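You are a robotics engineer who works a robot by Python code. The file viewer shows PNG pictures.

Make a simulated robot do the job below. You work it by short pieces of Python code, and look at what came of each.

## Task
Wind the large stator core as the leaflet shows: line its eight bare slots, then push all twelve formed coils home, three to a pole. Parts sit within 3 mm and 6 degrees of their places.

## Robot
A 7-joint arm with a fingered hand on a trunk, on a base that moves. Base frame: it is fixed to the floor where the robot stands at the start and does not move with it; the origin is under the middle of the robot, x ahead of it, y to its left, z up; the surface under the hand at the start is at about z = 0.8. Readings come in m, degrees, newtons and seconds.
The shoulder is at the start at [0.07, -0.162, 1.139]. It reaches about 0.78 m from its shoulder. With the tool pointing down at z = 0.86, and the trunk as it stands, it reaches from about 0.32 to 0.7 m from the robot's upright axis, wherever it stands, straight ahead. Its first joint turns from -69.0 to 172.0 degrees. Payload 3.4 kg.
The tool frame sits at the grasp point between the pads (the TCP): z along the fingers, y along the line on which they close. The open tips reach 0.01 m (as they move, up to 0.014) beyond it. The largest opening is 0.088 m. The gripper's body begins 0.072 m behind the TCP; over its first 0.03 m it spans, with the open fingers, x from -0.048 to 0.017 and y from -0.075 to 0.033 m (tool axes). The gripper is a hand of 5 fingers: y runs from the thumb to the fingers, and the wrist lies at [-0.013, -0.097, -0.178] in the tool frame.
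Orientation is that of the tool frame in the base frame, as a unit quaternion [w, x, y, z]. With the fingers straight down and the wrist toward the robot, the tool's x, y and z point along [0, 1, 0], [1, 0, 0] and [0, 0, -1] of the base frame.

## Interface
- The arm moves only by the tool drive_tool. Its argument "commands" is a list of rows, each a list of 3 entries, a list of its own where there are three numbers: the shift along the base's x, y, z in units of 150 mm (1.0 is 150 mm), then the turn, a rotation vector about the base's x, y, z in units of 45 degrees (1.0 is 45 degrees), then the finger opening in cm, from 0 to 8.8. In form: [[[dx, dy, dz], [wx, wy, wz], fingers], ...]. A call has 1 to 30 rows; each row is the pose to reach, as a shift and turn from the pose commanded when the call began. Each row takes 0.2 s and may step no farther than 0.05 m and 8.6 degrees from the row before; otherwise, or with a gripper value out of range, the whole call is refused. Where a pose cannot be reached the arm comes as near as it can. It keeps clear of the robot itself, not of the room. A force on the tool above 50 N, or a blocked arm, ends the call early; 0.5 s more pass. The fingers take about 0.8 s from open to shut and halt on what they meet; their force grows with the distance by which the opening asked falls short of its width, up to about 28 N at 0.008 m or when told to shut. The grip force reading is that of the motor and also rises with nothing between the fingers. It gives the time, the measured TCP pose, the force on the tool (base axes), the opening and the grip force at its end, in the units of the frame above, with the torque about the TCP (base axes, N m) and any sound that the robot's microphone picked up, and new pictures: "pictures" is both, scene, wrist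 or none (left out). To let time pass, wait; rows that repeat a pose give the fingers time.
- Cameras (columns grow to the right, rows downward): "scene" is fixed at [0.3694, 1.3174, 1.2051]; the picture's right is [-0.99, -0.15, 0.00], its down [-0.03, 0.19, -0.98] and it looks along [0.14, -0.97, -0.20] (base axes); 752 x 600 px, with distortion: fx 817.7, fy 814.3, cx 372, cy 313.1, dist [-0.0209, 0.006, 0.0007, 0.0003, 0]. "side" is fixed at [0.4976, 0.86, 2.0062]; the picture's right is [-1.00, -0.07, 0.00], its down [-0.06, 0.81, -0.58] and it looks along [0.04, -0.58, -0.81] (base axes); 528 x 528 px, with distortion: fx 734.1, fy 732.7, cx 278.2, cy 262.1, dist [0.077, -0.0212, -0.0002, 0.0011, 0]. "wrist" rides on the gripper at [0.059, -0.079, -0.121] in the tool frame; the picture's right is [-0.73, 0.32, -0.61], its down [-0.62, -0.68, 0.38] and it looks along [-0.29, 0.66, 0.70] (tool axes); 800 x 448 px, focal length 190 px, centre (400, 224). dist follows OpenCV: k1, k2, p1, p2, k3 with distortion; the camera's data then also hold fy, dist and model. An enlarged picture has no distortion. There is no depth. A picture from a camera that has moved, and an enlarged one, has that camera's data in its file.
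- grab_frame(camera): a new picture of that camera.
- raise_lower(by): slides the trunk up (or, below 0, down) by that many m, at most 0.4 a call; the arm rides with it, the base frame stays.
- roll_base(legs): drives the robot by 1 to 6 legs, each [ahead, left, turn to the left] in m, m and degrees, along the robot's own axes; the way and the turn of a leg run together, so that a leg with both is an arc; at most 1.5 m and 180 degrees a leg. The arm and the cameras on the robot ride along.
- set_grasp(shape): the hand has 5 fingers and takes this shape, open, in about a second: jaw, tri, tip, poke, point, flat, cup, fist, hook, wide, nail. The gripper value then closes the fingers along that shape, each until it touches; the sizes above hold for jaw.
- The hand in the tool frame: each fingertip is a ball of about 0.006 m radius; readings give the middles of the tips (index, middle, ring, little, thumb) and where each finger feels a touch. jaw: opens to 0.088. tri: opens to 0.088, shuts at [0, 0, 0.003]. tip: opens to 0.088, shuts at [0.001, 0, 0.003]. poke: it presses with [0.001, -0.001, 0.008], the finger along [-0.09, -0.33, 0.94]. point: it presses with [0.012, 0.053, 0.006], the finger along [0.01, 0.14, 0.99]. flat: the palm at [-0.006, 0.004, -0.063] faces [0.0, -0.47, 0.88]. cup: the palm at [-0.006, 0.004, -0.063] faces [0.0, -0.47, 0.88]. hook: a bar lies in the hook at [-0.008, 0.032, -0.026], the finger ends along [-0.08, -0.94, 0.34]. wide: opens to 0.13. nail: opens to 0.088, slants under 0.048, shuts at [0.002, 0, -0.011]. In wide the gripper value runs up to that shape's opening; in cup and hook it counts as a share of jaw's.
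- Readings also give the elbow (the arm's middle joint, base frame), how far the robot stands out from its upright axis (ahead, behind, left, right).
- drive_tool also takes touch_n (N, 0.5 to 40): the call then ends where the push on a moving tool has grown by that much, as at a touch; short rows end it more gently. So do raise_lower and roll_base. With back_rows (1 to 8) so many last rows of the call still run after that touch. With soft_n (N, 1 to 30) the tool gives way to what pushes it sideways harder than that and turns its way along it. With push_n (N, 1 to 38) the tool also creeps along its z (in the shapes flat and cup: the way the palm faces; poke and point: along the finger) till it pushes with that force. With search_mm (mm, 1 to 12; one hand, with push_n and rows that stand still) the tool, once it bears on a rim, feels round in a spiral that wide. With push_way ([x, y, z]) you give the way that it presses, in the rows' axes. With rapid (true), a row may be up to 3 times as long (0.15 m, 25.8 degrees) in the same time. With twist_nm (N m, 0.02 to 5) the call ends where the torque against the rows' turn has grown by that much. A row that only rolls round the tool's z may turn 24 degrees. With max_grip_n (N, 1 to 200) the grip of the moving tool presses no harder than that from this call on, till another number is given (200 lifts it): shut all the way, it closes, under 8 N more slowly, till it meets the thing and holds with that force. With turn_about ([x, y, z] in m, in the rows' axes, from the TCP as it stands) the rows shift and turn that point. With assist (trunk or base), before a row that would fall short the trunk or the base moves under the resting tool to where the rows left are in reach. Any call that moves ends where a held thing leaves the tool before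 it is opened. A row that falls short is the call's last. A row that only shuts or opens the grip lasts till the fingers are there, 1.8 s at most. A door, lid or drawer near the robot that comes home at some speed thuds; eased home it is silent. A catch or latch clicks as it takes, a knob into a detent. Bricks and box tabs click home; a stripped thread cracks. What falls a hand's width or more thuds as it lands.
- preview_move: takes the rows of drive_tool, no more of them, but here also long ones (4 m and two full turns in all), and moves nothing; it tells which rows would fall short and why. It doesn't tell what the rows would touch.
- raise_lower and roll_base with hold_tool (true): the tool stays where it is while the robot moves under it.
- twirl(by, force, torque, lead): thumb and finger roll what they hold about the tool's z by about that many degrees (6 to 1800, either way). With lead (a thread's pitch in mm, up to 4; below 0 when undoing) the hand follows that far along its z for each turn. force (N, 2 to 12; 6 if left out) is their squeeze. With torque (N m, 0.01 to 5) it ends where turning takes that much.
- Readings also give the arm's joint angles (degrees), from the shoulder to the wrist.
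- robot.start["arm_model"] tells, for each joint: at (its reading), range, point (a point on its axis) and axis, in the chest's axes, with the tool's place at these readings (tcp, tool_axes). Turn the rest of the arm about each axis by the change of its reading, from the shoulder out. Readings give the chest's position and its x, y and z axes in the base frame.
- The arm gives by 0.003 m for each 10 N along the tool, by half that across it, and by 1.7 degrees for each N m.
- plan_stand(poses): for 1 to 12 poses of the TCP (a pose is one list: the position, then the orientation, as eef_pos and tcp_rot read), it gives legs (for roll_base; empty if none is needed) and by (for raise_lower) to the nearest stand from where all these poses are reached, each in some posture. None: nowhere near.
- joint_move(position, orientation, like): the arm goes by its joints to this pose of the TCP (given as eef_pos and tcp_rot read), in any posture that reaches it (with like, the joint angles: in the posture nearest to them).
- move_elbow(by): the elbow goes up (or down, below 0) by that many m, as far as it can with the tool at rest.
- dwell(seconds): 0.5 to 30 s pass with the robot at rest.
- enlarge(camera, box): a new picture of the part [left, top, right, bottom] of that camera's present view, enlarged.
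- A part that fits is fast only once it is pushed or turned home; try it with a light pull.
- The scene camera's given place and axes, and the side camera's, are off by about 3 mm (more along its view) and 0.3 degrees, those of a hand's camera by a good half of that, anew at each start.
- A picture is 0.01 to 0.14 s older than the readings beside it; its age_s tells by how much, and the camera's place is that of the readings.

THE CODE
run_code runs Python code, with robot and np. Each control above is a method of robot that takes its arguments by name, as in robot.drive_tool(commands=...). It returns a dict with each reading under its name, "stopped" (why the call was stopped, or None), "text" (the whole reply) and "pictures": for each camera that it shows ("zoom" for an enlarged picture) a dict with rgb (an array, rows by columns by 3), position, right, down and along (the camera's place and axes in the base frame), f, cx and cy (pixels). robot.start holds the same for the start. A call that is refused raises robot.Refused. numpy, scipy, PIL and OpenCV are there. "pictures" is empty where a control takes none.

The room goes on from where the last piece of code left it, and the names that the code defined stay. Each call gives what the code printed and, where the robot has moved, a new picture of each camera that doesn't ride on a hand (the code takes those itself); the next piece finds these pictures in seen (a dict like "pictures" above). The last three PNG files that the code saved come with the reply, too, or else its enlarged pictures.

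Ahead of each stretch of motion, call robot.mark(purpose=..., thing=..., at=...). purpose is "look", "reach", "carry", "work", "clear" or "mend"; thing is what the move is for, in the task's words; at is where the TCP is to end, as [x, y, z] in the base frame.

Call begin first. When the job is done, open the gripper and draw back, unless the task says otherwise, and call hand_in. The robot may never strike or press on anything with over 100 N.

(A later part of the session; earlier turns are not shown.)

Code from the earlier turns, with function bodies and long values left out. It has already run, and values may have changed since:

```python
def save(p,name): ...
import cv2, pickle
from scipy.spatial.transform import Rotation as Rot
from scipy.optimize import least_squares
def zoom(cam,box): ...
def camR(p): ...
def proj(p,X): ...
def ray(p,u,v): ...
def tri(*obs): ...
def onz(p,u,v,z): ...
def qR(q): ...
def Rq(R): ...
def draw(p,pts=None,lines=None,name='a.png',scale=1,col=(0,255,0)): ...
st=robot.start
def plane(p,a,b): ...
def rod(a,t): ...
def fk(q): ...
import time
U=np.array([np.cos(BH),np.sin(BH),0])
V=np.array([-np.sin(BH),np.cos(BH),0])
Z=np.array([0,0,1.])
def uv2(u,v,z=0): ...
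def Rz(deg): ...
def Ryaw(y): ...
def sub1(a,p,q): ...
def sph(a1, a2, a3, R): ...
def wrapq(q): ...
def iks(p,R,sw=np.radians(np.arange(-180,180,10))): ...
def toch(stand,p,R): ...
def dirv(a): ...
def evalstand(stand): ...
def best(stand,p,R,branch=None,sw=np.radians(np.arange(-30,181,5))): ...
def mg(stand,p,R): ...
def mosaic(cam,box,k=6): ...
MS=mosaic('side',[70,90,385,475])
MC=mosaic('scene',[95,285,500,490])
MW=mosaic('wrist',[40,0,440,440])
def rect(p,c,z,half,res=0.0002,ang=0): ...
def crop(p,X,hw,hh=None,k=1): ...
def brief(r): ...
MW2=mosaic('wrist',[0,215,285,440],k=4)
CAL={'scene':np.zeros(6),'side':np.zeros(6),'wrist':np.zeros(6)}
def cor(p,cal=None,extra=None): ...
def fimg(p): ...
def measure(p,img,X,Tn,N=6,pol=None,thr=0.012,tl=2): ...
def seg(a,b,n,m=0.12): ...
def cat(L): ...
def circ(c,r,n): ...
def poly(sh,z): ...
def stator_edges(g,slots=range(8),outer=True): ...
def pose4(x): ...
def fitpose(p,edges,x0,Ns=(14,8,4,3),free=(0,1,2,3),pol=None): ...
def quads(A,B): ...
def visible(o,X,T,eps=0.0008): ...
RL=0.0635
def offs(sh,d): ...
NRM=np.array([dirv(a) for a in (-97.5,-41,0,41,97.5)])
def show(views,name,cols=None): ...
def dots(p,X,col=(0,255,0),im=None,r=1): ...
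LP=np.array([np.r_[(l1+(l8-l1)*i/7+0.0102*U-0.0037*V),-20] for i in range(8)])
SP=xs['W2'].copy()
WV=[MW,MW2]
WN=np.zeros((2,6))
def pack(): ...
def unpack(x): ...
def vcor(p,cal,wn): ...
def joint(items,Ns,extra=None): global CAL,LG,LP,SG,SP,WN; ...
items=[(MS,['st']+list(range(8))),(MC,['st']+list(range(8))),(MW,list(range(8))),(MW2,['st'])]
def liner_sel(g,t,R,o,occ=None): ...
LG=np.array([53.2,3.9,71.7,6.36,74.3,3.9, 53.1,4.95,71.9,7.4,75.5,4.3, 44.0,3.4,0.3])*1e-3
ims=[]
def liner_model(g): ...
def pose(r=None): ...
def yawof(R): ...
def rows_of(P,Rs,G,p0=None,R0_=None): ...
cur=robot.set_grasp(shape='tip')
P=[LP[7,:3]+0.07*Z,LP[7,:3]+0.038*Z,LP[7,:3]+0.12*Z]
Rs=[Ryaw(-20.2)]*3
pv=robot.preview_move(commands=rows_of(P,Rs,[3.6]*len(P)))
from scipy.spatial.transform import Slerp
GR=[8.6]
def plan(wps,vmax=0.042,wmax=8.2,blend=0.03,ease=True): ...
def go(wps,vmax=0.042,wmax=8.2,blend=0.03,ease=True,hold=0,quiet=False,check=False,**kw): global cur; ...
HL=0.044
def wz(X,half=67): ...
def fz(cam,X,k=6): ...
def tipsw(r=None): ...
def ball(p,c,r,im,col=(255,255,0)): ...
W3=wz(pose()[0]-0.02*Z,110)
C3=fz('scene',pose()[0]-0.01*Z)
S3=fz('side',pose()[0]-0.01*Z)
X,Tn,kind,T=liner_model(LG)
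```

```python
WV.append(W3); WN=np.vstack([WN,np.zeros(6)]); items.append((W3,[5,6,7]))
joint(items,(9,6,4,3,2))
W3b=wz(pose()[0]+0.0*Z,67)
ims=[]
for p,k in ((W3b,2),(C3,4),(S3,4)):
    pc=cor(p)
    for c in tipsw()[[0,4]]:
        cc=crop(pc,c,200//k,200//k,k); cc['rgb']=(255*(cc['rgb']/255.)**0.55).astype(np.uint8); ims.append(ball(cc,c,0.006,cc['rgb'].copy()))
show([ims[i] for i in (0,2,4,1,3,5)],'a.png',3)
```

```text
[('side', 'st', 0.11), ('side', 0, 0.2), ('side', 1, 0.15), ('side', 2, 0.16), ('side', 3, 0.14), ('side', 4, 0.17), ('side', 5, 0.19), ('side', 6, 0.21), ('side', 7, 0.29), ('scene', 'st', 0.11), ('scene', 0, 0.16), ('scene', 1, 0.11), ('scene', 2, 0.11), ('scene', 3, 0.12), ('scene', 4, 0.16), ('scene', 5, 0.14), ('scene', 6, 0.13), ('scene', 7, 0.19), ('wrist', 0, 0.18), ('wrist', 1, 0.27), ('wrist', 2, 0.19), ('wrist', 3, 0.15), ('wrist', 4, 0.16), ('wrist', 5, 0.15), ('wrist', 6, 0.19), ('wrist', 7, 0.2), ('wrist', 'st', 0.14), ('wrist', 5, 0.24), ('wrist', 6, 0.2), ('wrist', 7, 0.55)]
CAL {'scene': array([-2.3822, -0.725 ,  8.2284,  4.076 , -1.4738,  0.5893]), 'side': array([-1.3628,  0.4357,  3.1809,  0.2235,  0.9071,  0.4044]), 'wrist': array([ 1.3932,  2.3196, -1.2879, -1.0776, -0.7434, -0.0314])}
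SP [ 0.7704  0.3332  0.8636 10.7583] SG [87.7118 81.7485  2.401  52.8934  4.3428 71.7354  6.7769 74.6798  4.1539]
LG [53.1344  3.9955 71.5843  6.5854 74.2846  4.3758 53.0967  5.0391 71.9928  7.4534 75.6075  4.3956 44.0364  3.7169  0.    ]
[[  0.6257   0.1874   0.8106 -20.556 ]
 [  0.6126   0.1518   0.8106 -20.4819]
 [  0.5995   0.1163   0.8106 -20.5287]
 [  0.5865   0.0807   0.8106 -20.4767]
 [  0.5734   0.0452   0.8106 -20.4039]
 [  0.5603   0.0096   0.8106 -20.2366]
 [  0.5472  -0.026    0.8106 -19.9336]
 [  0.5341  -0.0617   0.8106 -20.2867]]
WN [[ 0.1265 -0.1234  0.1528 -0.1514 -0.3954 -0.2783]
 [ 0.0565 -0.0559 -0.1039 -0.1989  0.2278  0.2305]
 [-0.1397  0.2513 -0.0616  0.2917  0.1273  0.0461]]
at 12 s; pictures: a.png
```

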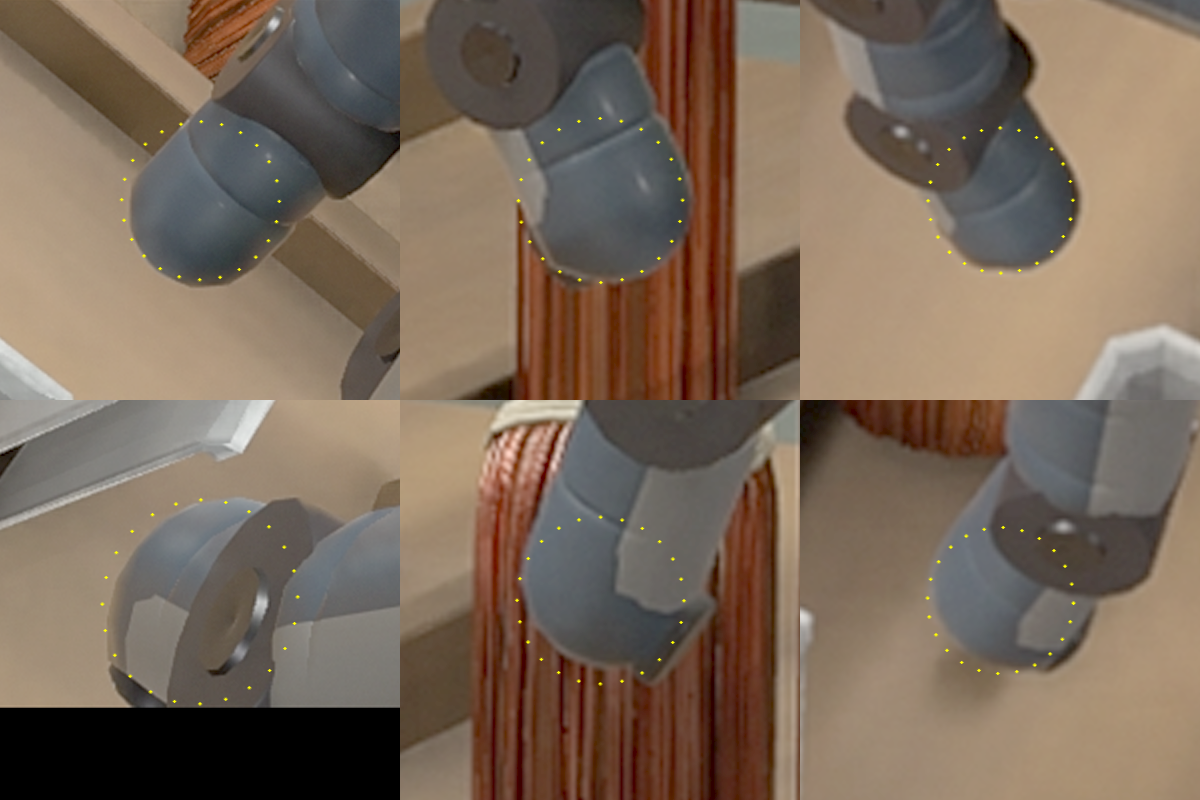

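```python
TM=np.array([0.0005,-0.0005,0.0033])
LP[:,3]=-20.3
def liner_grasp(i,yaw):
    t,Rl=pose4(LP[i]); c=t+Rl@np.array([0.0014,0,HL-0.005]); R=Ryaw(yaw); return c-R@TM,R
pg,Rg=liner_grasp(7,-20.3)
go([(pg+0.010*Z,Rg,3.2),(pg,Rg,3.0)],vmax=0.015,blend=0.005)
print(cur['fingertips'])
W4=wz(pose()[0]-0.015*Z,80)
pc=cor(W4); t,R=pose4(LP[7]); im=dots(pc,(X@R.T+t)[liner_sel(LG,t,R,pc['position'])])
for c in tipsw()[[0,4]]: im=ball(pc,c,0.006,im)
show([im],'a.png')
```

```text
rows 3 stop None err mm [ 0.8 -0.2 -2.2] deg [0.12 0.23 0.1 ] F [-0.8, -0.1, 0.8] w 0.0292 ff 0.1 t 13.1
[[0.0002, 0.021, 0.003], [-0.0077, -0.0027, -0.0401], [-0.0207, -0.0066, -0.0457], [-0.0311, -0.0071, -0.0523], [0.0005, -0.0226, 0.0026]]
at 13 s; pictures: scene, side, a.png
```

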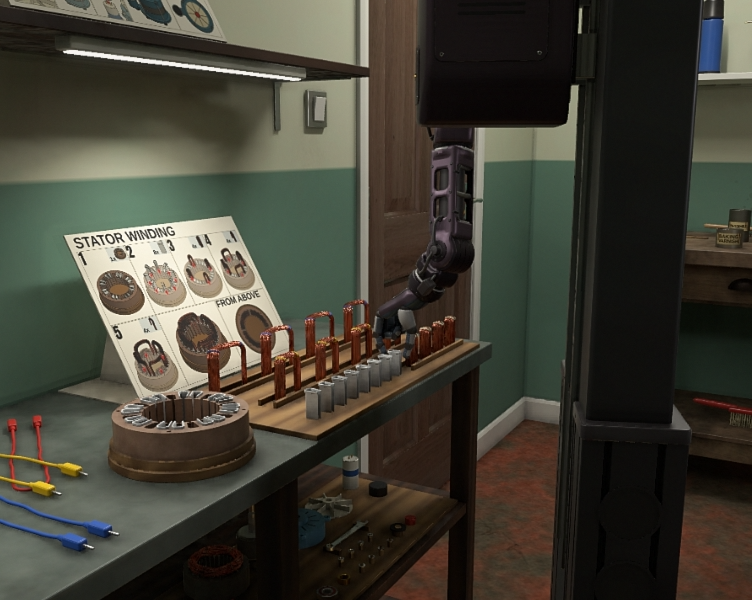

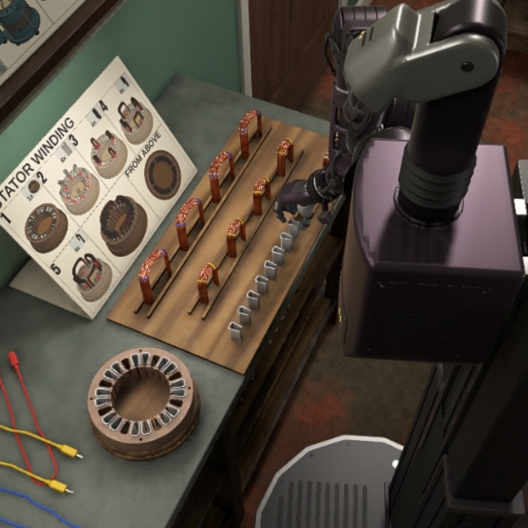

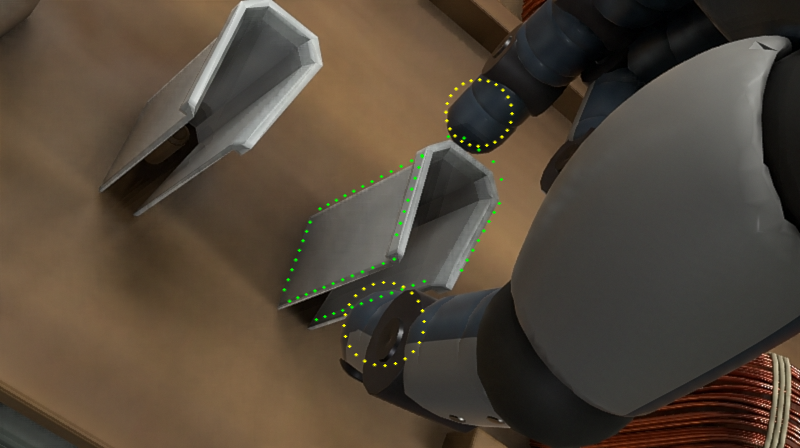

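```python
g=robot.grab_frame(camera='wrist'); print(g['text']); print(g.keys())
for p in (MW,MW2,W3,W3b,W4):
    t,R=p['state']; print(R.T@(p['position']-t)*1000,R.T@p['along'],R.T@p['right'],p['age_s'],p['position'])
print(g['pictures']['wrist']['position'])
W4b=wz(pose()[0]-0.015*Z,80); print(W4b['position'],W4b['cx'],W4['cx'],W4b['cy'],W4['cy'])
pc=cor(W4b); im=dots(pc,(X@R.T+t)[:0]); t,R=pose4(LP[7]); im=dots(pc,(X@R.T+t)[liner_sel(LG,t,R,pc['position'])])
for c in tipsw()[[0,4]]: im=ball(pc,c,0.006,im)
show([im],'a.png')
```

```text
taken
dict_keys(['stopped', 'text', 'taken', 'pictures'])
[  59.2325  -79.7284 -121.8081] [-0.291   0.6574  0.695 ] [-0.7233  0.3243 -0.6097] 0.048 [ 0.4422 -0.1083  1.1703]
[  58.8448  -80.4448 -121.7069] [-0.2894  0.6575  0.6957] [-0.7253  0.3239 -0.6077] 0.045 [0.7797 0.2722 1.1696]
[  59.8984  -78.3704 -121.6812] [-0.2902  0.6562  0.6966] [-0.7255  0.3239 -0.6072] 0.031 [0.4769 0.0235 0.9983]
[  59.8984  -78.3704 -121.6812] [-0.2902  0.6562  0.6966] [-0.7255  0.3239 -0.6072] 0.031 [0.4769 0.0235 0.9983]
[  59.8016  -79.7379 -121.6095] [-0.289   0.656   0.6971] [-0.7264  0.3239 -0.606 ] 0.018 [0.4828 0.0203 0.9727]
[0.4828 0.0203 0.9727]
[0.4828 0.0203 0.9727] 484.6 484.6 34.8 34.8
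at 13 s; pictures: a.png
```

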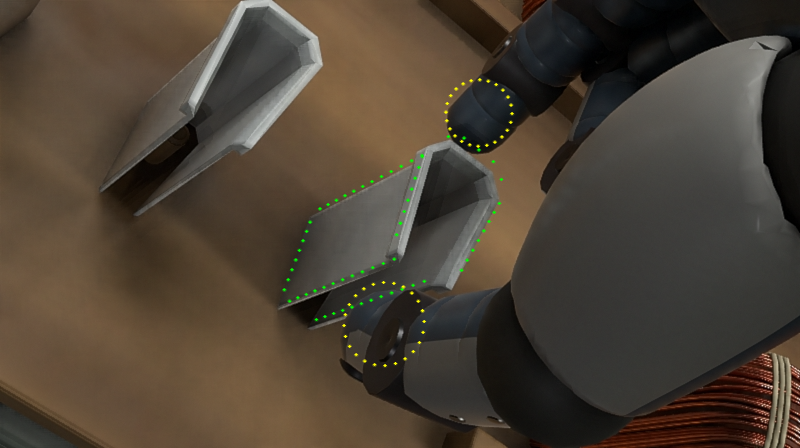

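```python
WV.append(W4); WN=np.vstack([WN,np.zeros(6)]); items.append((W4,[6,7]))
for p in (W3,W4):
    for i in (6,7):
        t,R=pose4(LP[i]); ok=liner_sel(LG,t,R,cor(p)['position'])
        x,e,o=fitpose(p,(X[ok],Tn[ok]),LP[i],Ns=(14,10,6,4,3),free=(0,1,2)); print(i,(x-LP[i])*1000,e,o)
joint(items,(12,9,6,4,3,2))
ims=[]
for p in (W3,W4):
    pc=vcor(p,CAL,WN); im=pc['rgb'].copy()
    for i in (6,7):
        t,R=pose4(LP[i]); im=dots(pc,(X@R.T+t)[liner_sel(LG,t,R,pc['position'])],im=im)
    ims.append(im)
show(ims,'a.png',1)
```

```text
6 [0.0373 0.0745 0.9014 0.    ] 0.48456166140936097 0.9107142857142857
7 [0.1217 0.4095 0.9212 0.    ] 0.25909503197230604 0.9076923076923077
6 [-6.2087  3.072  14.8404  0.    ] 0.3617484752609629 0.7142857142857143
7 [-1.7642  1.2659  0.3712  0.    ] 0.29822595703190724 0.8153846153846154
[('side', 'st', 0.12), ('side', 0, 0.23), ('side', 1, 0.23), ('side', 2, 0.23), ('side', 3, 0.19), ('side', 4, 0.22), ('side', 5, 0.42), ('side', 6, 0.35), ('side', 7, 0.22), ('scene', 'st', 0.16), ('scene', 0, 0.19), ('scene', 1, 0.15), ('scene', 2, 0.22), ('scene', 3, 0.13), ('scene', 4, 0.19), ('scene', 5, 0.22), ('scene', 6, 0.11), ('scene', 7, 0.22), ('wrist', 0, 0.25), ('wrist', 1, 0.27), ('wrist', 2, 0.13), ('wrist', 3, 0.23), ('wrist', 4, 0.37), ('wrist', 5, 0.44), ('wrist', 6, 0.48), ('wrist', 7, 0.35), ('wrist', 'st', 0.14), ('wrist', 5, 0.31), ('wrist', 6, 0.17), ('wrist', 7, 0.7), ('wrist', 6, 0.49), ('wrist', 7, 0.51)]
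CAL {'scene': array([-4.1808, -1.233 ,  8.5818,  3.8209, -2.9614,  0.568 ]), 'side': array([-1.4951,  0.5888,  4.3816,  1.1993,  0.5983, -1.0331]), 'wrist': array([ 0.5366,  1.4059, -2.1994,  0.5097, -0.274 , -0.8731])}
SP [ 0.7697  0.3347  0.8651 10.6741] SG [87.478  81.5324  2.3952 52.8925  4.3491 71.5455  6.7596 74.4846  4.1412]
LG [53.4373  3.9968 71.6471  6.9045 74.561   4.4395 53.244   3.7818 71.5409  6.203  75.27    3.6923 44.2691  4.3671  0.    ]
[[  0.6251   0.1887   0.812  -20.8166]
 [  0.612    0.1531   0.812  -20.7672]
 [  0.5989   0.1177   0.812  -20.8648]
 [  0.5858   0.0822   0.812  -20.5459]
 [  0.5727   0.0468   0.812  -20.2148]
 [  0.5597   0.0113   0.812  -19.4738]
 [  0.5464  -0.0244   0.812  -20.6214]
 [  0.5333  -0.0602   0.812  -19.9607]]
WN [[ 0.0667 -0.0478  0.2033 -0.0147 -0.4872 -0.2648]
 [ 0.0053 -0.0967 -0.2455 -0.2059  0.4245  0.1473]
 [-0.0488  0.4949 -0.2422  0.5543  0.0871  0.1031]
 [-0.0067 -0.3071  0.2627 -0.3062 -0.0391 -0.0332]]
at 13 s; pictures: a.png
```

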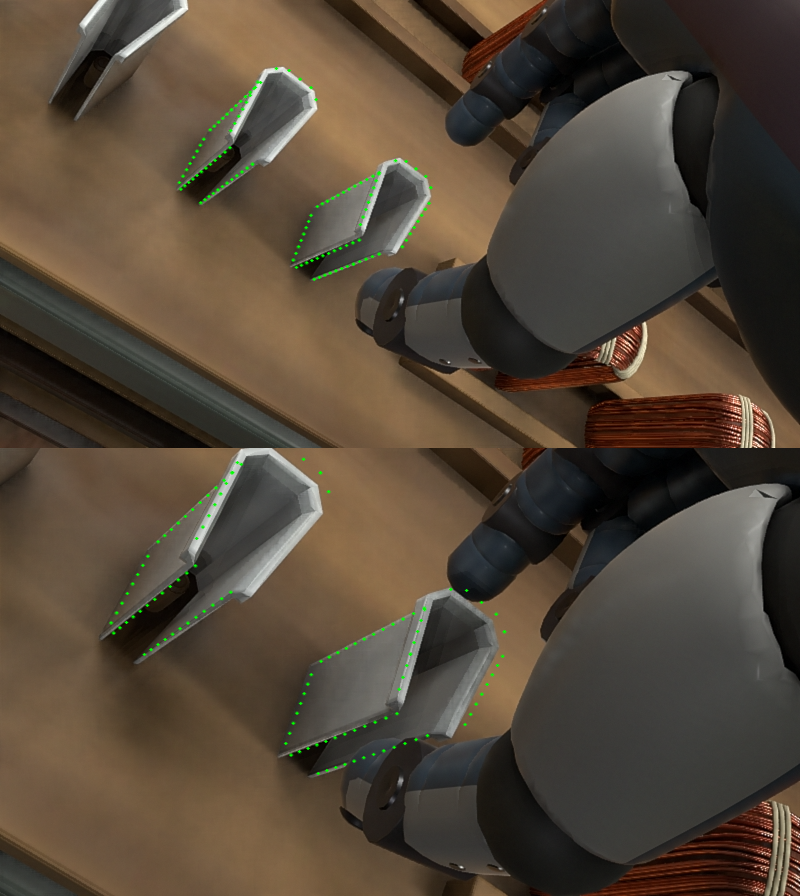

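```python
CAL={'scene':np.array([-1.9854,-0.2516,4.2434,4.2179,-1.3286,0.5089])*1e-3,'side':np.array([-0.7386,0.777,0.0313,1.4359,1.0671,0.6272])*1e-3,'wrist':np.array([-0.2387,0.5281,-2.1686,-0.5742,-0.1454,0.5776])*1e-3}
SP=np.array([0.7701,0.3358,0.8633,10.768]); SG=np.array([87.8434,81.8721,2.4049,52.8939,4.3393,71.8411,6.787,74.7978,4.1622])*1e-3
LG=np.array([53.08,3.95,71.62,6.5,74.25,4.2,53.06,5.1,72.0,7.55,75.65,4.45,44.01,3.65,0])*1e-3
LP=np.array([np.r_[np.array([0.6252,0.19,0.8103])+(np.array([0.5336,-0.0591,0.8103])-np.array([0.6252,0.19,0.8103]))*i/7,-20.25] for i in range(8)])
X,Tn,kind,T=liner_model(LG)
def locate(p,edges,Ns=(12,8,5,3,2),sig=np.r_[[1.5e-3]*3,[2e-3]*3],e0=None,search=0.003):
    """correction of a picture's camera from edges of known things (world points)"""
    Xw,Tw=edges; img=fimg(p); e=np.zeros(6) if e0 is None else e0.copy()
    if search:
        best_=None; pc=cor(p,extra=e); m=search*p['f']/np.median(np.linalg.norm(Xw-pc['position'],axis=1))
        du,dv=shift_search(pc,img,Xw,Tw,m); zc=np.median((Xw-pc['position'])@pc['along']); e[:2]-=np.array([du,dv])*zc/p['f']
    for N in Ns:
        m,n,ok=measure(cor(p,extra=e),img,Xw,Tw,N,thr=0.008); fs=max(N/5,0.6)
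        def res(y):
            r=((proj(cor(p,extra=y),Xw[ok])-m[ok])*n[ok]).sum(1); return np.r_[np.sign(r)*fs*np.sqrt(np.log1p((r/fs)**2)),y/sig]
        e=least_squares(res,e,x_scale=1e-3).x
    r=((proj(cor(p,extra=e),Xw[ok])-m[ok])*n[ok]).sum(1)
    return e,round(float(np.median(abs(r))),2),round(float((abs(r)<1).sum()/len(Xw)),2)
def shift_search(pc,img,Xw,Tw,m):
    uv=proj(pc,Xw); t=proj(pc,Xw+1e-4*Tw)-uv; t/=np.linalg.norm(t,axis=1)[:,None]; n=np.c_[t[:,1],-t[:,0]]
    b=cv2.GaussianBlur(img,(0,0),1.0); gx=cv2.Sobel(b,cv2.CV_32F,1,0)/8; gy=cv2.Sobel(b,cv2.CV_32F,0,1)/8; H,W=img.shape[:2]
    g=np.arange(-int(m),int(m)+1); D=np.array(np.meshgrid(g,g)).reshape(2,-1).T
    q=np.rint(uv[None]+D[:,None]).astype(int); ins=(q[...,0]>=0)&(q[...,0]<W)&(q[...,1]>=0)&(q[...,1]<H); qx=np.clip(q[...,0],0,W-1); qy=np.clip(q[...,1],0,H-1)
    a=np.linalg.norm(gx[qy,qx]*n[None,:,0,None]+gy[qy,qx]*n[None,:,1,None],axis=-1); c=np.linalg.norm(gx[qy,qx]*t[None,:,0,None]+gy[qy,qx]*t[None,:,1,None],axis=-1)
    s=(np.clip(a-c,0,0.04)*ins).sum(1); return D[s.argmax()]
def liners_world(p,idx):
    o=cor(p)['position']; L=[]
    for i in idx:
        t,R=pose4(LP[i]); ok=liner_sel(LG,t,R,o); L.append(((X@R.T+t)[ok],(Tn@R.T)[ok]))
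    return cat(L)
ims=[]; ES=[]
for p,idx in ((W3,[5,6,7]),(W4,[6,7])):
    E=liners_world(p,idx); e,md,fr=locate(p,E,Ns=(6,4,3,2)); ES.append(e); pc=cor(p,extra=e); t,R=p['state']
    print(e*1000,md,fr,'cam in tool',R.T@(pc['position']-t)*1000,R.T@pc['along'])
    ims.append(dots(pc,E[0]))
for c in tipsw()[[0,4]]: ball(pc,c,0.006,ims[-1])
show(ims,'a.png',1)
```

```text
[-0.8029  1.5637 -0.0802  1.1882  0.037   0.0545] 0.42 0.79 cam in tool [  60.001   -81.6091 -121.8159] [-0.2906  0.6558  0.6967]
[ 0.0389 -0.0423  0.4482  1.3584 -1.4314  0.0435] 0.37 0.59 cam in tool [  60.1411  -81.2624 -122.5019] [-0.2907  0.656   0.6965]
at 13 s; pictures: a.png
```

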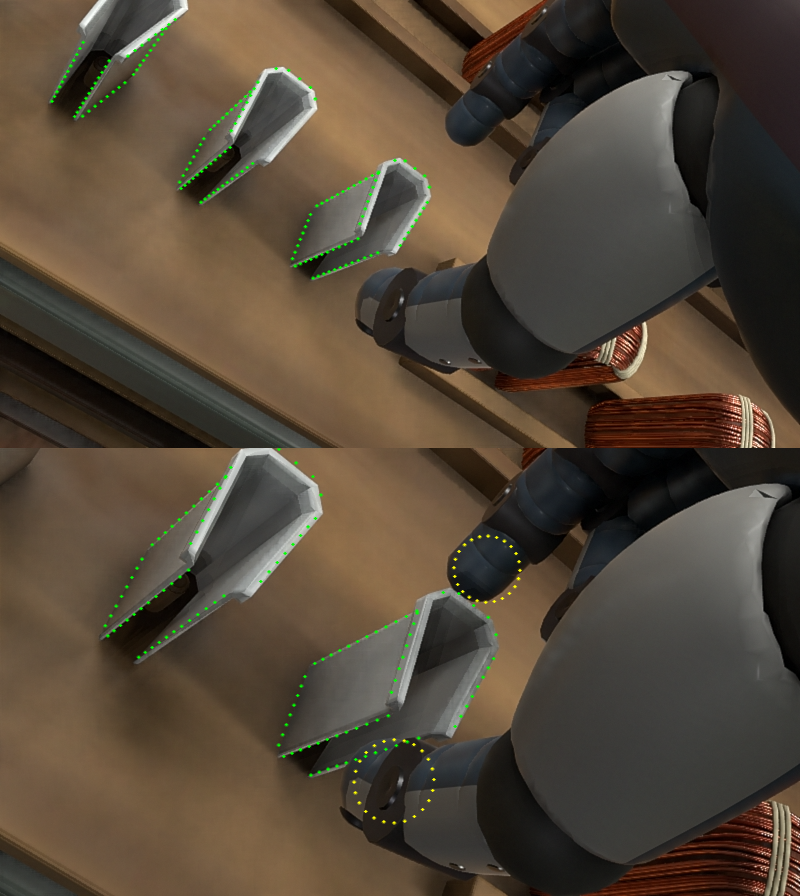

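```python
# wrist camera from the TCP reading
_R=[];_t=[]
for p,e in ((W3,ES[0]),(W4,ES[1]),(MW,np.zeros(6)),(MW2,np.zeros(6))):
    pc=cor(p,extra=e); t,R=p['state']; _t.append(R.T@(pc['position']-t)); _R.append(camR(pc)@R)
print(np.array(_t)*1000)
HEt=np.mean(_t,0); HER=Rot.from_matrix(_R).mean().as_matrix()
def rebase(p):
    t,R=p['state']; p.setdefault('rep',(p['position'],camR(p))); p['position']=t+R@HEt; p['right'],p['down'],p['along']=HER@R.T; return p
for p in (MW,MW2,W3,W3b,W4): rebase(p)
CAL['wrist']=np.zeros(6)
def wz(X,half=67):
    b=dict(st['pictures']['wrist']); b['cam']='wrist'; b['state']=pose(); rebase(b); u,v=proj(cor(b),X)[0]; hh=half*0.56
    u=np.clip(u,half,800-half); v=np.clip(v,hh,448-hh); p=zoom('wrist',[u-half,v-hh,u+half,v+hh]); p['state']=pose(); return rebase(p)
C4=fz('scene',pose()[0]); S4=fz('side',pose()[0]); W4c=wz(pose()[0]+0.004*U*0-0.003*Z,75)
def gam(im,g=0.55): return (255*(im/255.)**g).astype(np.uint8)
ims=[]
for p,k in ((W4c,2),(C4,4),(S4,4)):
    pc=cor(p)
    for c in tipsw()[[0,4]]:
        cc=crop(pc,c,200//k,200//k,k); ims.append(ball(cc,c,0.006,gam(cc['rgb'])))
show([ims[i] for i in (0,2,4,1,3,5)],'a.png',3)
print(tipsw()[[0,4]],pose4(LP[7]))
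```

```text
[[  60.001   -81.6091 -121.8159]
 [  60.1411  -81.2624 -122.5019]
 [  59.7057  -81.5907 -122.9687]
 [  59.3155  -82.3072 -122.8684]]
[[ 0.5563 -0.0702  0.8476]
 [ 0.5155 -0.0548  0.8482]] (array([ 0.5336, -0.0591,  0.8103]), array([[ 0.9382,  0.3461,  0.    ],
       [-0.3461,  0.9382, -0.    ],
       [-0.    ,  0.    ,  1.    ]]))
at 13 s; pictures: a.png
```

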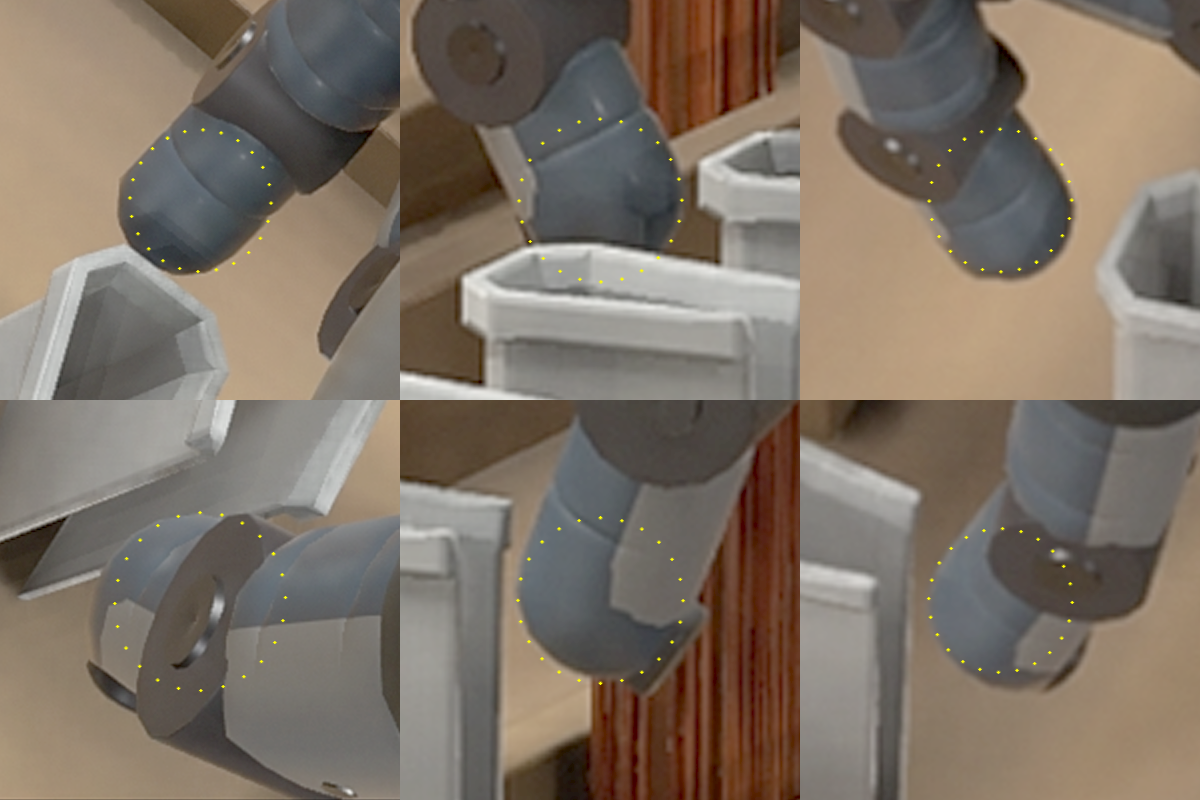

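```python
def shift_world(s):
    global HEt
    SP[:3]+=s; LP[:,:3]+=s
    for cam,p in (('scene',MC),('side',MS)): CAL[cam][:3]+=camR(p)@s
d=np.array([-0.0007,0.00145,0.0004]); shift_world(-d); HEt=HEt-pose()[1].T@d; print(HEt)
for p in (MW,MW2,W3,W3b,W4): rebase(p)
TM=np.array([0.0004,-0.0006,0.003])
pg,Rg=liner_grasp(7,-20.25); print((pg-pose()[0])*1000)
def hold(g,n=1,**kw):
    global cur
    cur=robot.drive_tool(commands=[[[0,0,0],[0,0,0],float(g)]]*n,**kw); GR[0]=g
    print('w',cur['gripper_width'],'ff',cur['finger_force'],'F',cur['wrist_force'],cur['stopped'],'t',cur['time_s']); return cur
p0,R0_=pose()
cur=robot.drive_tool(commands=rows_of([pg,pg],[Rg,Rg],[2.7,0]),max_grip_n=6); GR[0]=0; print(cur['text']); print((pose()[0]-pg)*1000)
W5=wz(pose()[0]-0.012*Z,75); pc=cor(W5); im=dots(pc,liners_world(W5,[6,7])[0])
for c in tipsw()[[0,4]]: ball(pc,c,0.006,im)
show([im],'a.png')
```

```text
[ 0.0587 -0.0805 -0.1221]
[-0.4621  1.4825  1.2   ]
time_s: 14.4
eef_pos: [0.5364, -0.0612, 0.8524]
tcp_rot: [0.002, 0.82, 0.572, -0.003]
wrist_force: [-0.3, -1.4, 1.8]
wrist_torque: [0.01, 0.0, -0.01]
gripper_width: 0.0209
finger_force: 6.1
shape: tip
fingertips: [[0.0, 0.0135, 0.0035], [-0.0069, -0.0022, -0.045], [-0.0213, -0.0057, -0.0502], [-0.0303, -0.0059, -0.0554], [-0.0001, -0.0163, 0.002]]
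touch: [[-0.0002, 0.0107, 0.0027], -, -, -, [0.0002, -0.0125, 0.0033]]
joint angles: [30.4, 77.4, -119.8, 94.3, -47.4, -44.9, 159.1]
elbow: [0.4452, -0.0761, 1.2907]
joints allow a turn about the tool's z of: [120.0, -30.0]
trunk travel left (down, up): [-0.862, 0.078]
robot x, y, heading: [0.3416, 0.3802, 0.1]
stands out: [0.261, 0.261, 0.261, 0.521]
chest position: [0.3374, 0.3764, 1.3774]
chest axes: [[1.0, 0.002, 0.0004], [-0.002, 1.0, 0.0024], [-0.0004, -0.0024, 1.0]]
[0.3621 0.4175 0.5   ]
at 14 s; pictures: scene, side, a.png
```

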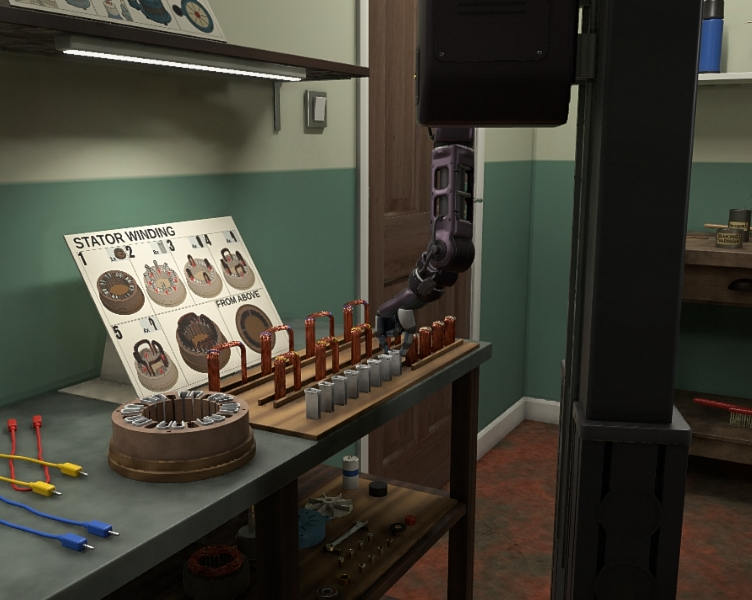

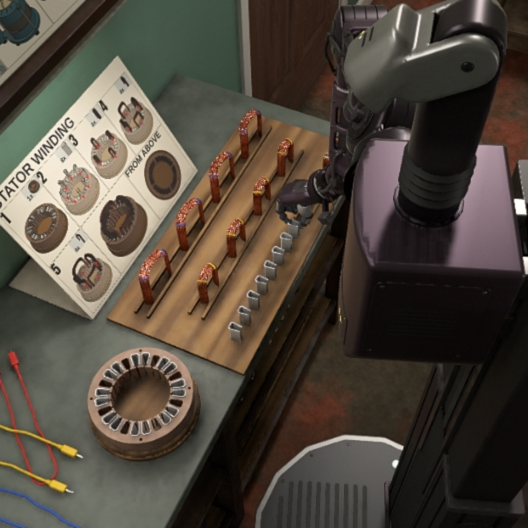

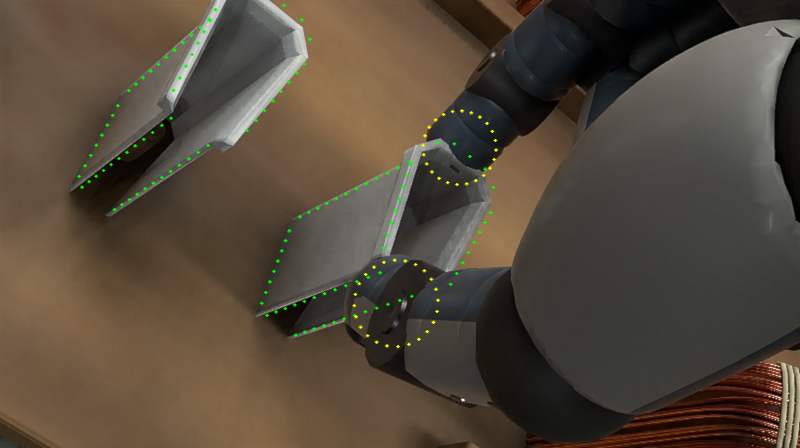

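```python
def slot_pose(k,h=0.0):
    """liner pose whose lower end is h above the core's top, in bare slot k"""
    a=SP[3]+22.5+45*k; return SP[:3]+RL*dirv(a)+h*Z,Rz(a)
def inhand(t,R):
    p,Rt=pose(); return Rt.T@(t-p),Rt.T@R
def tcp_for(t,R,ih):
    Rt=R@ih[1].T; return t-Rt@ih[0],Rt
def part_now(ih):
    p,Rt=pose(); return p+Rt@ih[0],Rt@ih[1]
IH=inhand(*pose4(LP[7])); print(IH)
ph,Rh=tcp_for(*slot_pose(7,0.007),IH); p0,R0_=pose()
robot.mark(purpose='carry',thing='slot liner 1',at=list(map(float,tcp_for(*slot_pose(7,-0.03),IH)[0])))
up=ph[2]+0.028
go([(p0+0.03*Z,R0_,0),(np.r_[p0[:2],up]+0.01*V,R0_,0),(np.r_[ph[:2],up],Rh,0),(ph,Rh,0)],vmax=0.035,blend=0.02,check=True,hold=1)
time.sleep(0.6)
def shots(X,half=90):
    return wz(X,half),fz('scene',X),fz('side',X)
t,R=part_now(IH); W6,C6,S6=shots(t+0.012*Z)
def st_world(slots=range(8),outer=True):
    t,R=pose4(SP); a,b=stator_edges(SG,slots,outer); return a@R.T+t,b@R.T
for p,f in ((W6,'a.png'),(C6,'b.png'),(S6,'c.png')):
    pc=cor(p); im=dots(pc,(X@R.T+t)[liner_sel(LG,t,R,pc['position'])]); dots(pc,st_world()[0],(0,255,255),im); show([im],f)
print(cur['text'])
```

```text
(array([ 0.0002, -0.0022,  0.0425]), array([[-0.0008,  1.    , -0.0072],
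       [ 1.    ,  0.0008, -0.0002],
       [-0.0001, -0.0072, -1.    ]]))
rows 19 stop None err mm [-0.6 -0.4  0.8] deg [ 0.08 -0.06 -0.08] F [0.2, -0.2, -0.4] w 0.0198 ff 5.8 t 19.3
time_s: 19.3
eef_pos: [0.8345, 0.3207, 0.9132]
tcp_rot: [0.002, 0.776, 0.631, -0.002]
wrist_force: [0.2, -0.2, -0.4]
wrist_torque: [0.01, 0.0, -0.02]
gripper_width: 0.0198
finger_force: 5.8
shape: tip
fingertips: [[0.0, 0.0135, 0.0035], [-0.0077, -0.0017, -0.0488], [-0.0207, -0.0045, -0.0548], [-0.0311, -0.0046, -0.0584], [-0.0004, -0.0152, 0.0025]]
touch: [[0.0002, 0.0095, 0.0033], -, -, -, [-0.0004, -0.0129, 0.0029]]
joint angles: [54.0, 25.5, -97.1, 88.7, 16.1, -69.7, 98.3]
elbow: [0.6409, 0.1113, 1.2015]
joints allow a turn about the tool's z of: [90.0, -80.0]
trunk travel left (down, up): [-0.862, 0.078]
robot x, y, heading: [0.3416, 0.3802, 0.1]
stands out: [0.536, 0.261, 0.261, 0.337]
chest position: [0.338, 0.379, 1.3761]
chest axes: [[1.0, 0.002, -0.0008], [-0.002, 1.0, 0.0012], [0.0008, -0.0012, 1.0]]
at 19 s; pictures: scene, side, a.png, b.png, c.png
```

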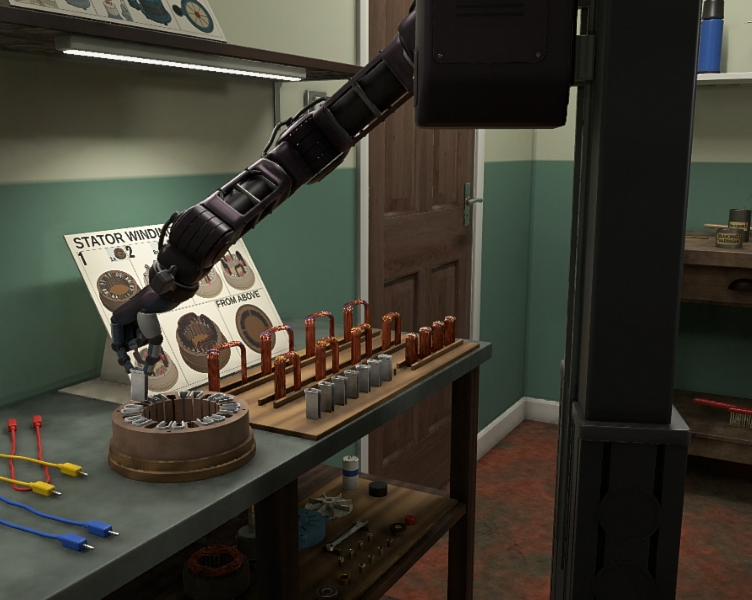

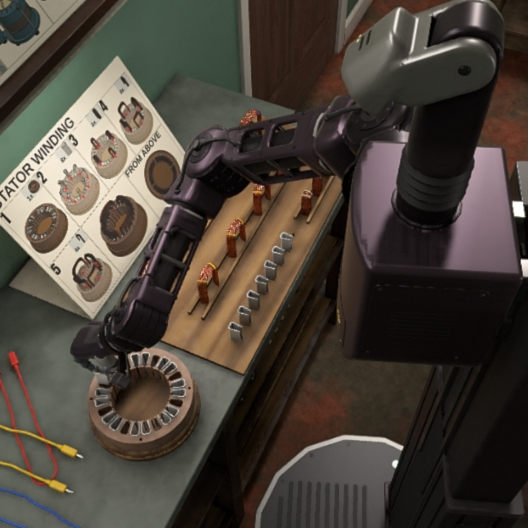

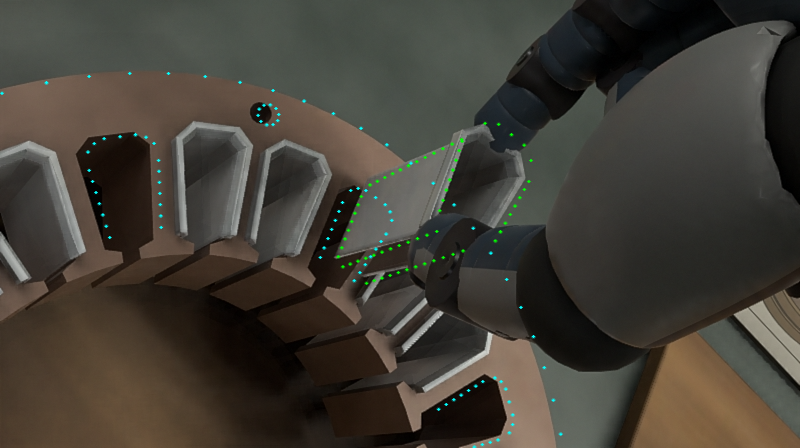

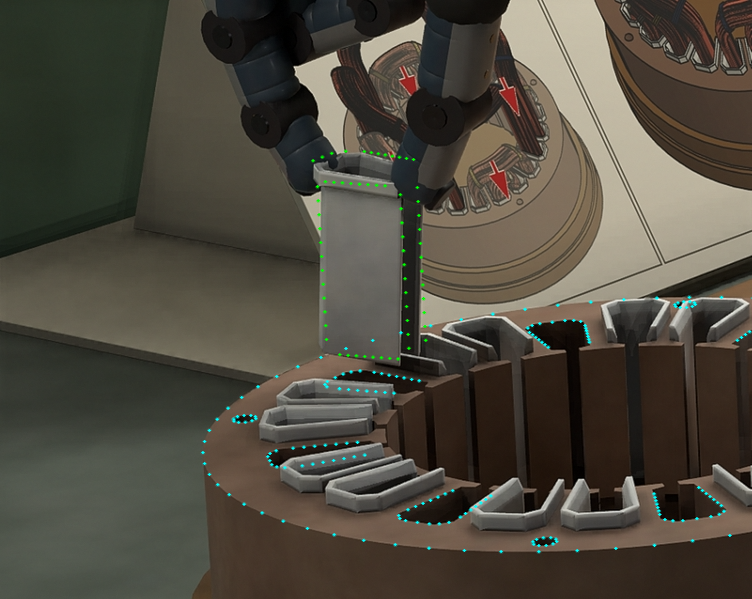

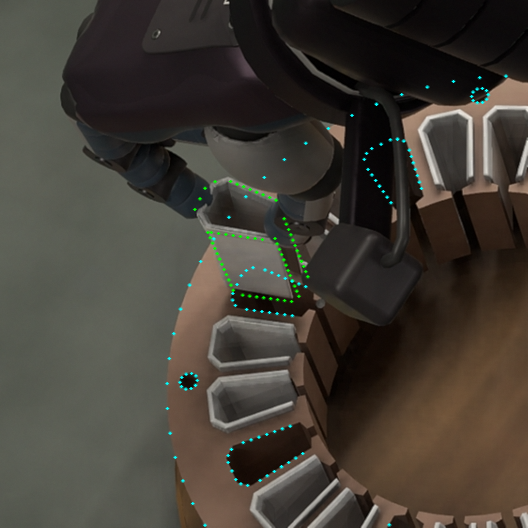

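```python
def hand_caps(r=None):
    r=r or cur; ft=np.array(r['fingertips']); i,th=ft[0],ft[4]; p,R=pose(r)
    C=[(i,i+[0,0.014,-0.022],0.0075),(i+[0,0.014,-0.022],[0.006,0.03,-0.07],0.0105),
       (th,th+[0.001,-0.008,-0.02],0.008),(th+[0.001,-0.008,-0.02],[0.003,-0.03,-0.05],0.0105),([0.003,-0.03,-0.055],[0,-0.025,-0.08],0.015),
       ([-0.012,0.015,-0.08],[-0.012,-0.06,-0.13],0.033),([-0.008,0.025,-0.045],[-0.03,0.02,-0.055],0.014),([-0.008,0,-0.045],[-0.03,0,-0.055],0.01),([-0.012,-0.07,-0.15],[-0.012,-0.1,-0.19],0.045)]
    return [(R@np.array(a)+p,R@np.array(b)+p,q) for a,b,q in C],(p+R@HEt,0.02)
def unhidden(p,Xw,caps=None):
    caps,cs_=caps or p.get('caps') or hand_caps(); o=p['position']; d=Xw-o; L=np.linalg.norm(d,axis=1); d=d/L[:,None]; ok=np.ones(len(Xw),bool)
    sph_=[(a+f*(b-a),q) for a,b,q in caps for f in np.linspace(0,1,7)]+([cs_] if p['cam']!='wrist' else [])
    for c,q in sph_:
        s=d@(c-o); dd=np.linalg.norm(c-o)**2-s*s; ok&=~((dd<q*q)&(s>0)&(s-np.sqrt(np.maximum(q*q-dd,0))<L))
    return ok
LINED=[j for j in range(24) if j%3!=1]
def slot24(j,h=None):
    a=SP[3]+7.5+15*j; return SP[:3]+RL*dirv(a)+(-(LG[12]-LG[13]) if h is None else h)*Z,Rz(a)
RB=0.0498
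_col=None
def collars_mesh():
    Tc=liner_model(LG)[3][20:]; return np.vstack([Tc@slot24(j)[1].T+slot24(j)[0] for j in LINED])
def st_feats(p,occ=None):
    o=cor(p)['position']; bare=[k for k in range(8) if 3*k+1 not in LINED]
    t,R=pose4(SP); a,b=stator_edges(SG,bare); ang=np.array([15*j+s for j in range(24) for s in (-3,0,3)],float)
    a=np.vstack([a,RB*np.array([dirv(x) for x in ang])]); b=np.vstack([b,np.array([dirv(x+90) for x in ang])]); a=a@R.T+t; b=b@R.T
    M=collars_mesh(); M=M if occ is None else np.vstack([M,occ]); ok=visible(o,a,M)&unhidden(cor(p),a)
    return a[ok],b[ok]
def fit_part(views,model,sel,t0,R0_,Ns=(10,7,5,3,2.5,2),sig=np.r_[[3e-3]*3,[0.07]*3],search=0.003,thr=0.008):
    """views: located pictures. model: (X,Tn). sel(p,t,R) gives the usable points."""
    Xm,Tm=model; x=np.zeros(6)
    def P(x): return t0+x[:3],Rot.from_rotvec(x[3:]).as_matrix()@R0_
    if search:
        A=[];b=[]
        for p in views:
            ok=sel(p,t0,R0_)
            if ok.sum()<12: continue
            Xw=(Xm@R0_.T+t0)[ok]; zc=np.median((Xw-p['position'])@p['along']); du,dv=shift_search(p,fimg(p),Xw,(Tm@R0_.T)[ok],search*p['f']/zc)
            J=(proj(p,Xw.mean(0)+1e-3*np.eye(3))-proj(p,Xw.mean(0))).T*1e3; A.append(J); b.append([du,dv])
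        A=np.vstack(A); b=np.ravel(b); x[:3]=least_squares(lambda y:np.r_[A@y-b,y/2e-3],np.zeros(3),loss='soft_l1',f_scale=2,x_scale=1e-3).x
    for N in Ns:
        t,R=P(x); obs=[]; fs=max(N/5,0.6)
        for p in views:
            m,n,ok=measure(p,fimg(p),Xm@R.T+t,Tm@R.T,N,thr=thr); s_=sel(p,t,R); obs.append((p,m,n,ok&s_,s_.sum()))
        def res(y,raw=False):
            t,R=P(y); r=[((proj(p,Xm[ok]@R.T+t)-m[ok])*n[ok]).sum(1) if ok.any() else np.zeros(0) for p,m,n,ok,_ in obs]
            if raw: return r
            r=np.concatenate(r); return np.r_[np.sign(r)*fs*np.sqrt(np.log1p((r/fs)**2)),y/sig]
        s=least_squares(res,x,x_scale=np.r_[[1e-3]*3,[0.03]*3]); x=s.x
    sd_=np.sqrt(np.diag(np.linalg.inv(s.jac.T@s.jac)))
    print(' fit',[(o[0]['cam'],int((abs(r)<1).sum()),int(o[4])) for o,r in zip(obs,res(x,True))],'moved',(x[:3]*1e3).round(2),np.degrees(x[3:]).round(2),'sd',(sd_[:3]*1e3).round(2),np.degrees(sd_[3:]).round(2))
    return P(x)
def lsel(p,t,R): return liner_sel(LG,t,R,p['position'])&unhidden(p,X@R.T+t)&((X@R.T+t)[:,2]>SP[2])
LOG=[]
def located(views,occ=None):
    out=[]
    for p in views:
        p['caps']=hand_caps(); E=st_feats(p,occ)
        if p['cam']=='wrist':
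            e,md,fr=locate(p,E,Ns=(6,4,3,2),sig=np.r_[[1.5e-3]*3,[2e-3]*3]); pc=cor(p,extra=e); t,R=p['state']; LOG.append((p['state'],pc['position'],camR(pc)))
            print(' wrist',(e*1e3).round(2),md,fr,len(E[0]),'in tool',(R.T@(pc['position']-t)*1e3).round(1))
        else:
            e,md,fr=locate(p,E,Ns=(3,2),sig=np.r_[[3e-4,3e-4,1e-5],[1e-6]*3],search=0); pc=cor(p,extra=e); print(' ',p['cam'],(e[:2]*1e3).round(2),md,fr)
        pc['E']=E[0]; out.append(pc)
    return out
def overlay(vs,Xw,selr,c,name='a.png',hw=(130,130),k=1.6):
    ims=[]
    for p,ok in zip(vs,selr):
        q=crop(p,c,hw[0],hw[1],k); im=gam(q['rgb'],0.7); dots(q,p['E'],(0,255,255),im); dots(q,Xw[ok],im=im); ims.append(im)
    show(ims,name)
def report(t,R,ts,Rs):
    d=Rs.T@(t-ts); w=np.degrees(Rot.from_matrix(Rs.T@R).as_rotvec()); print(' off slot: radial %.2f across %.2f height %.2f mm | tilt about radial %.2f, about across %.2f, turn %.2f deg'%(*(d*1e3),*w)); return d,w
def see_liner(k,views=None,name='a.png'):
    global IH
    t,R=part_now(IH); views=views or shots(t+0.012*Z); vs=located(views,T@R.T+t)
    t,R=fit_part(vs,(X,Tn),lsel,t,R); IH=inhand(t,R); overlay(vs,X@R.T+t,[lsel(p,t,R) for p in vs],t+0.018*Z,name)
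    return report(t,R,*slot_pose(k))
see_liner(7,(W6,C6,S6))
```

```text
wrist [ 1.58  0.45 -0.03 -0.07 -0.51 -0.16] 0.11 0.29 337 in tool [  57.3  -80.3 -123. ]
  scene [0.09 0.02] 0.09 0.63
  side [0.06 0.09] 0.1 0.29
 fit [('wrist', 34, 40), ('scene', 38, 50), ('side', 20, 23)] moved [ 2.84 -2.06 -1.6 ] [ 1.28 -3.54 -0.48] sd [0.1 0.1 0.1] [0.15 0.27 0.33]
 off slot: radial 2.68 across -1.90 height 6.20 mm | tilt about radial 2.06, about across -3.25, turn -0.56 deg
at 19 s; pictures: a.png
```

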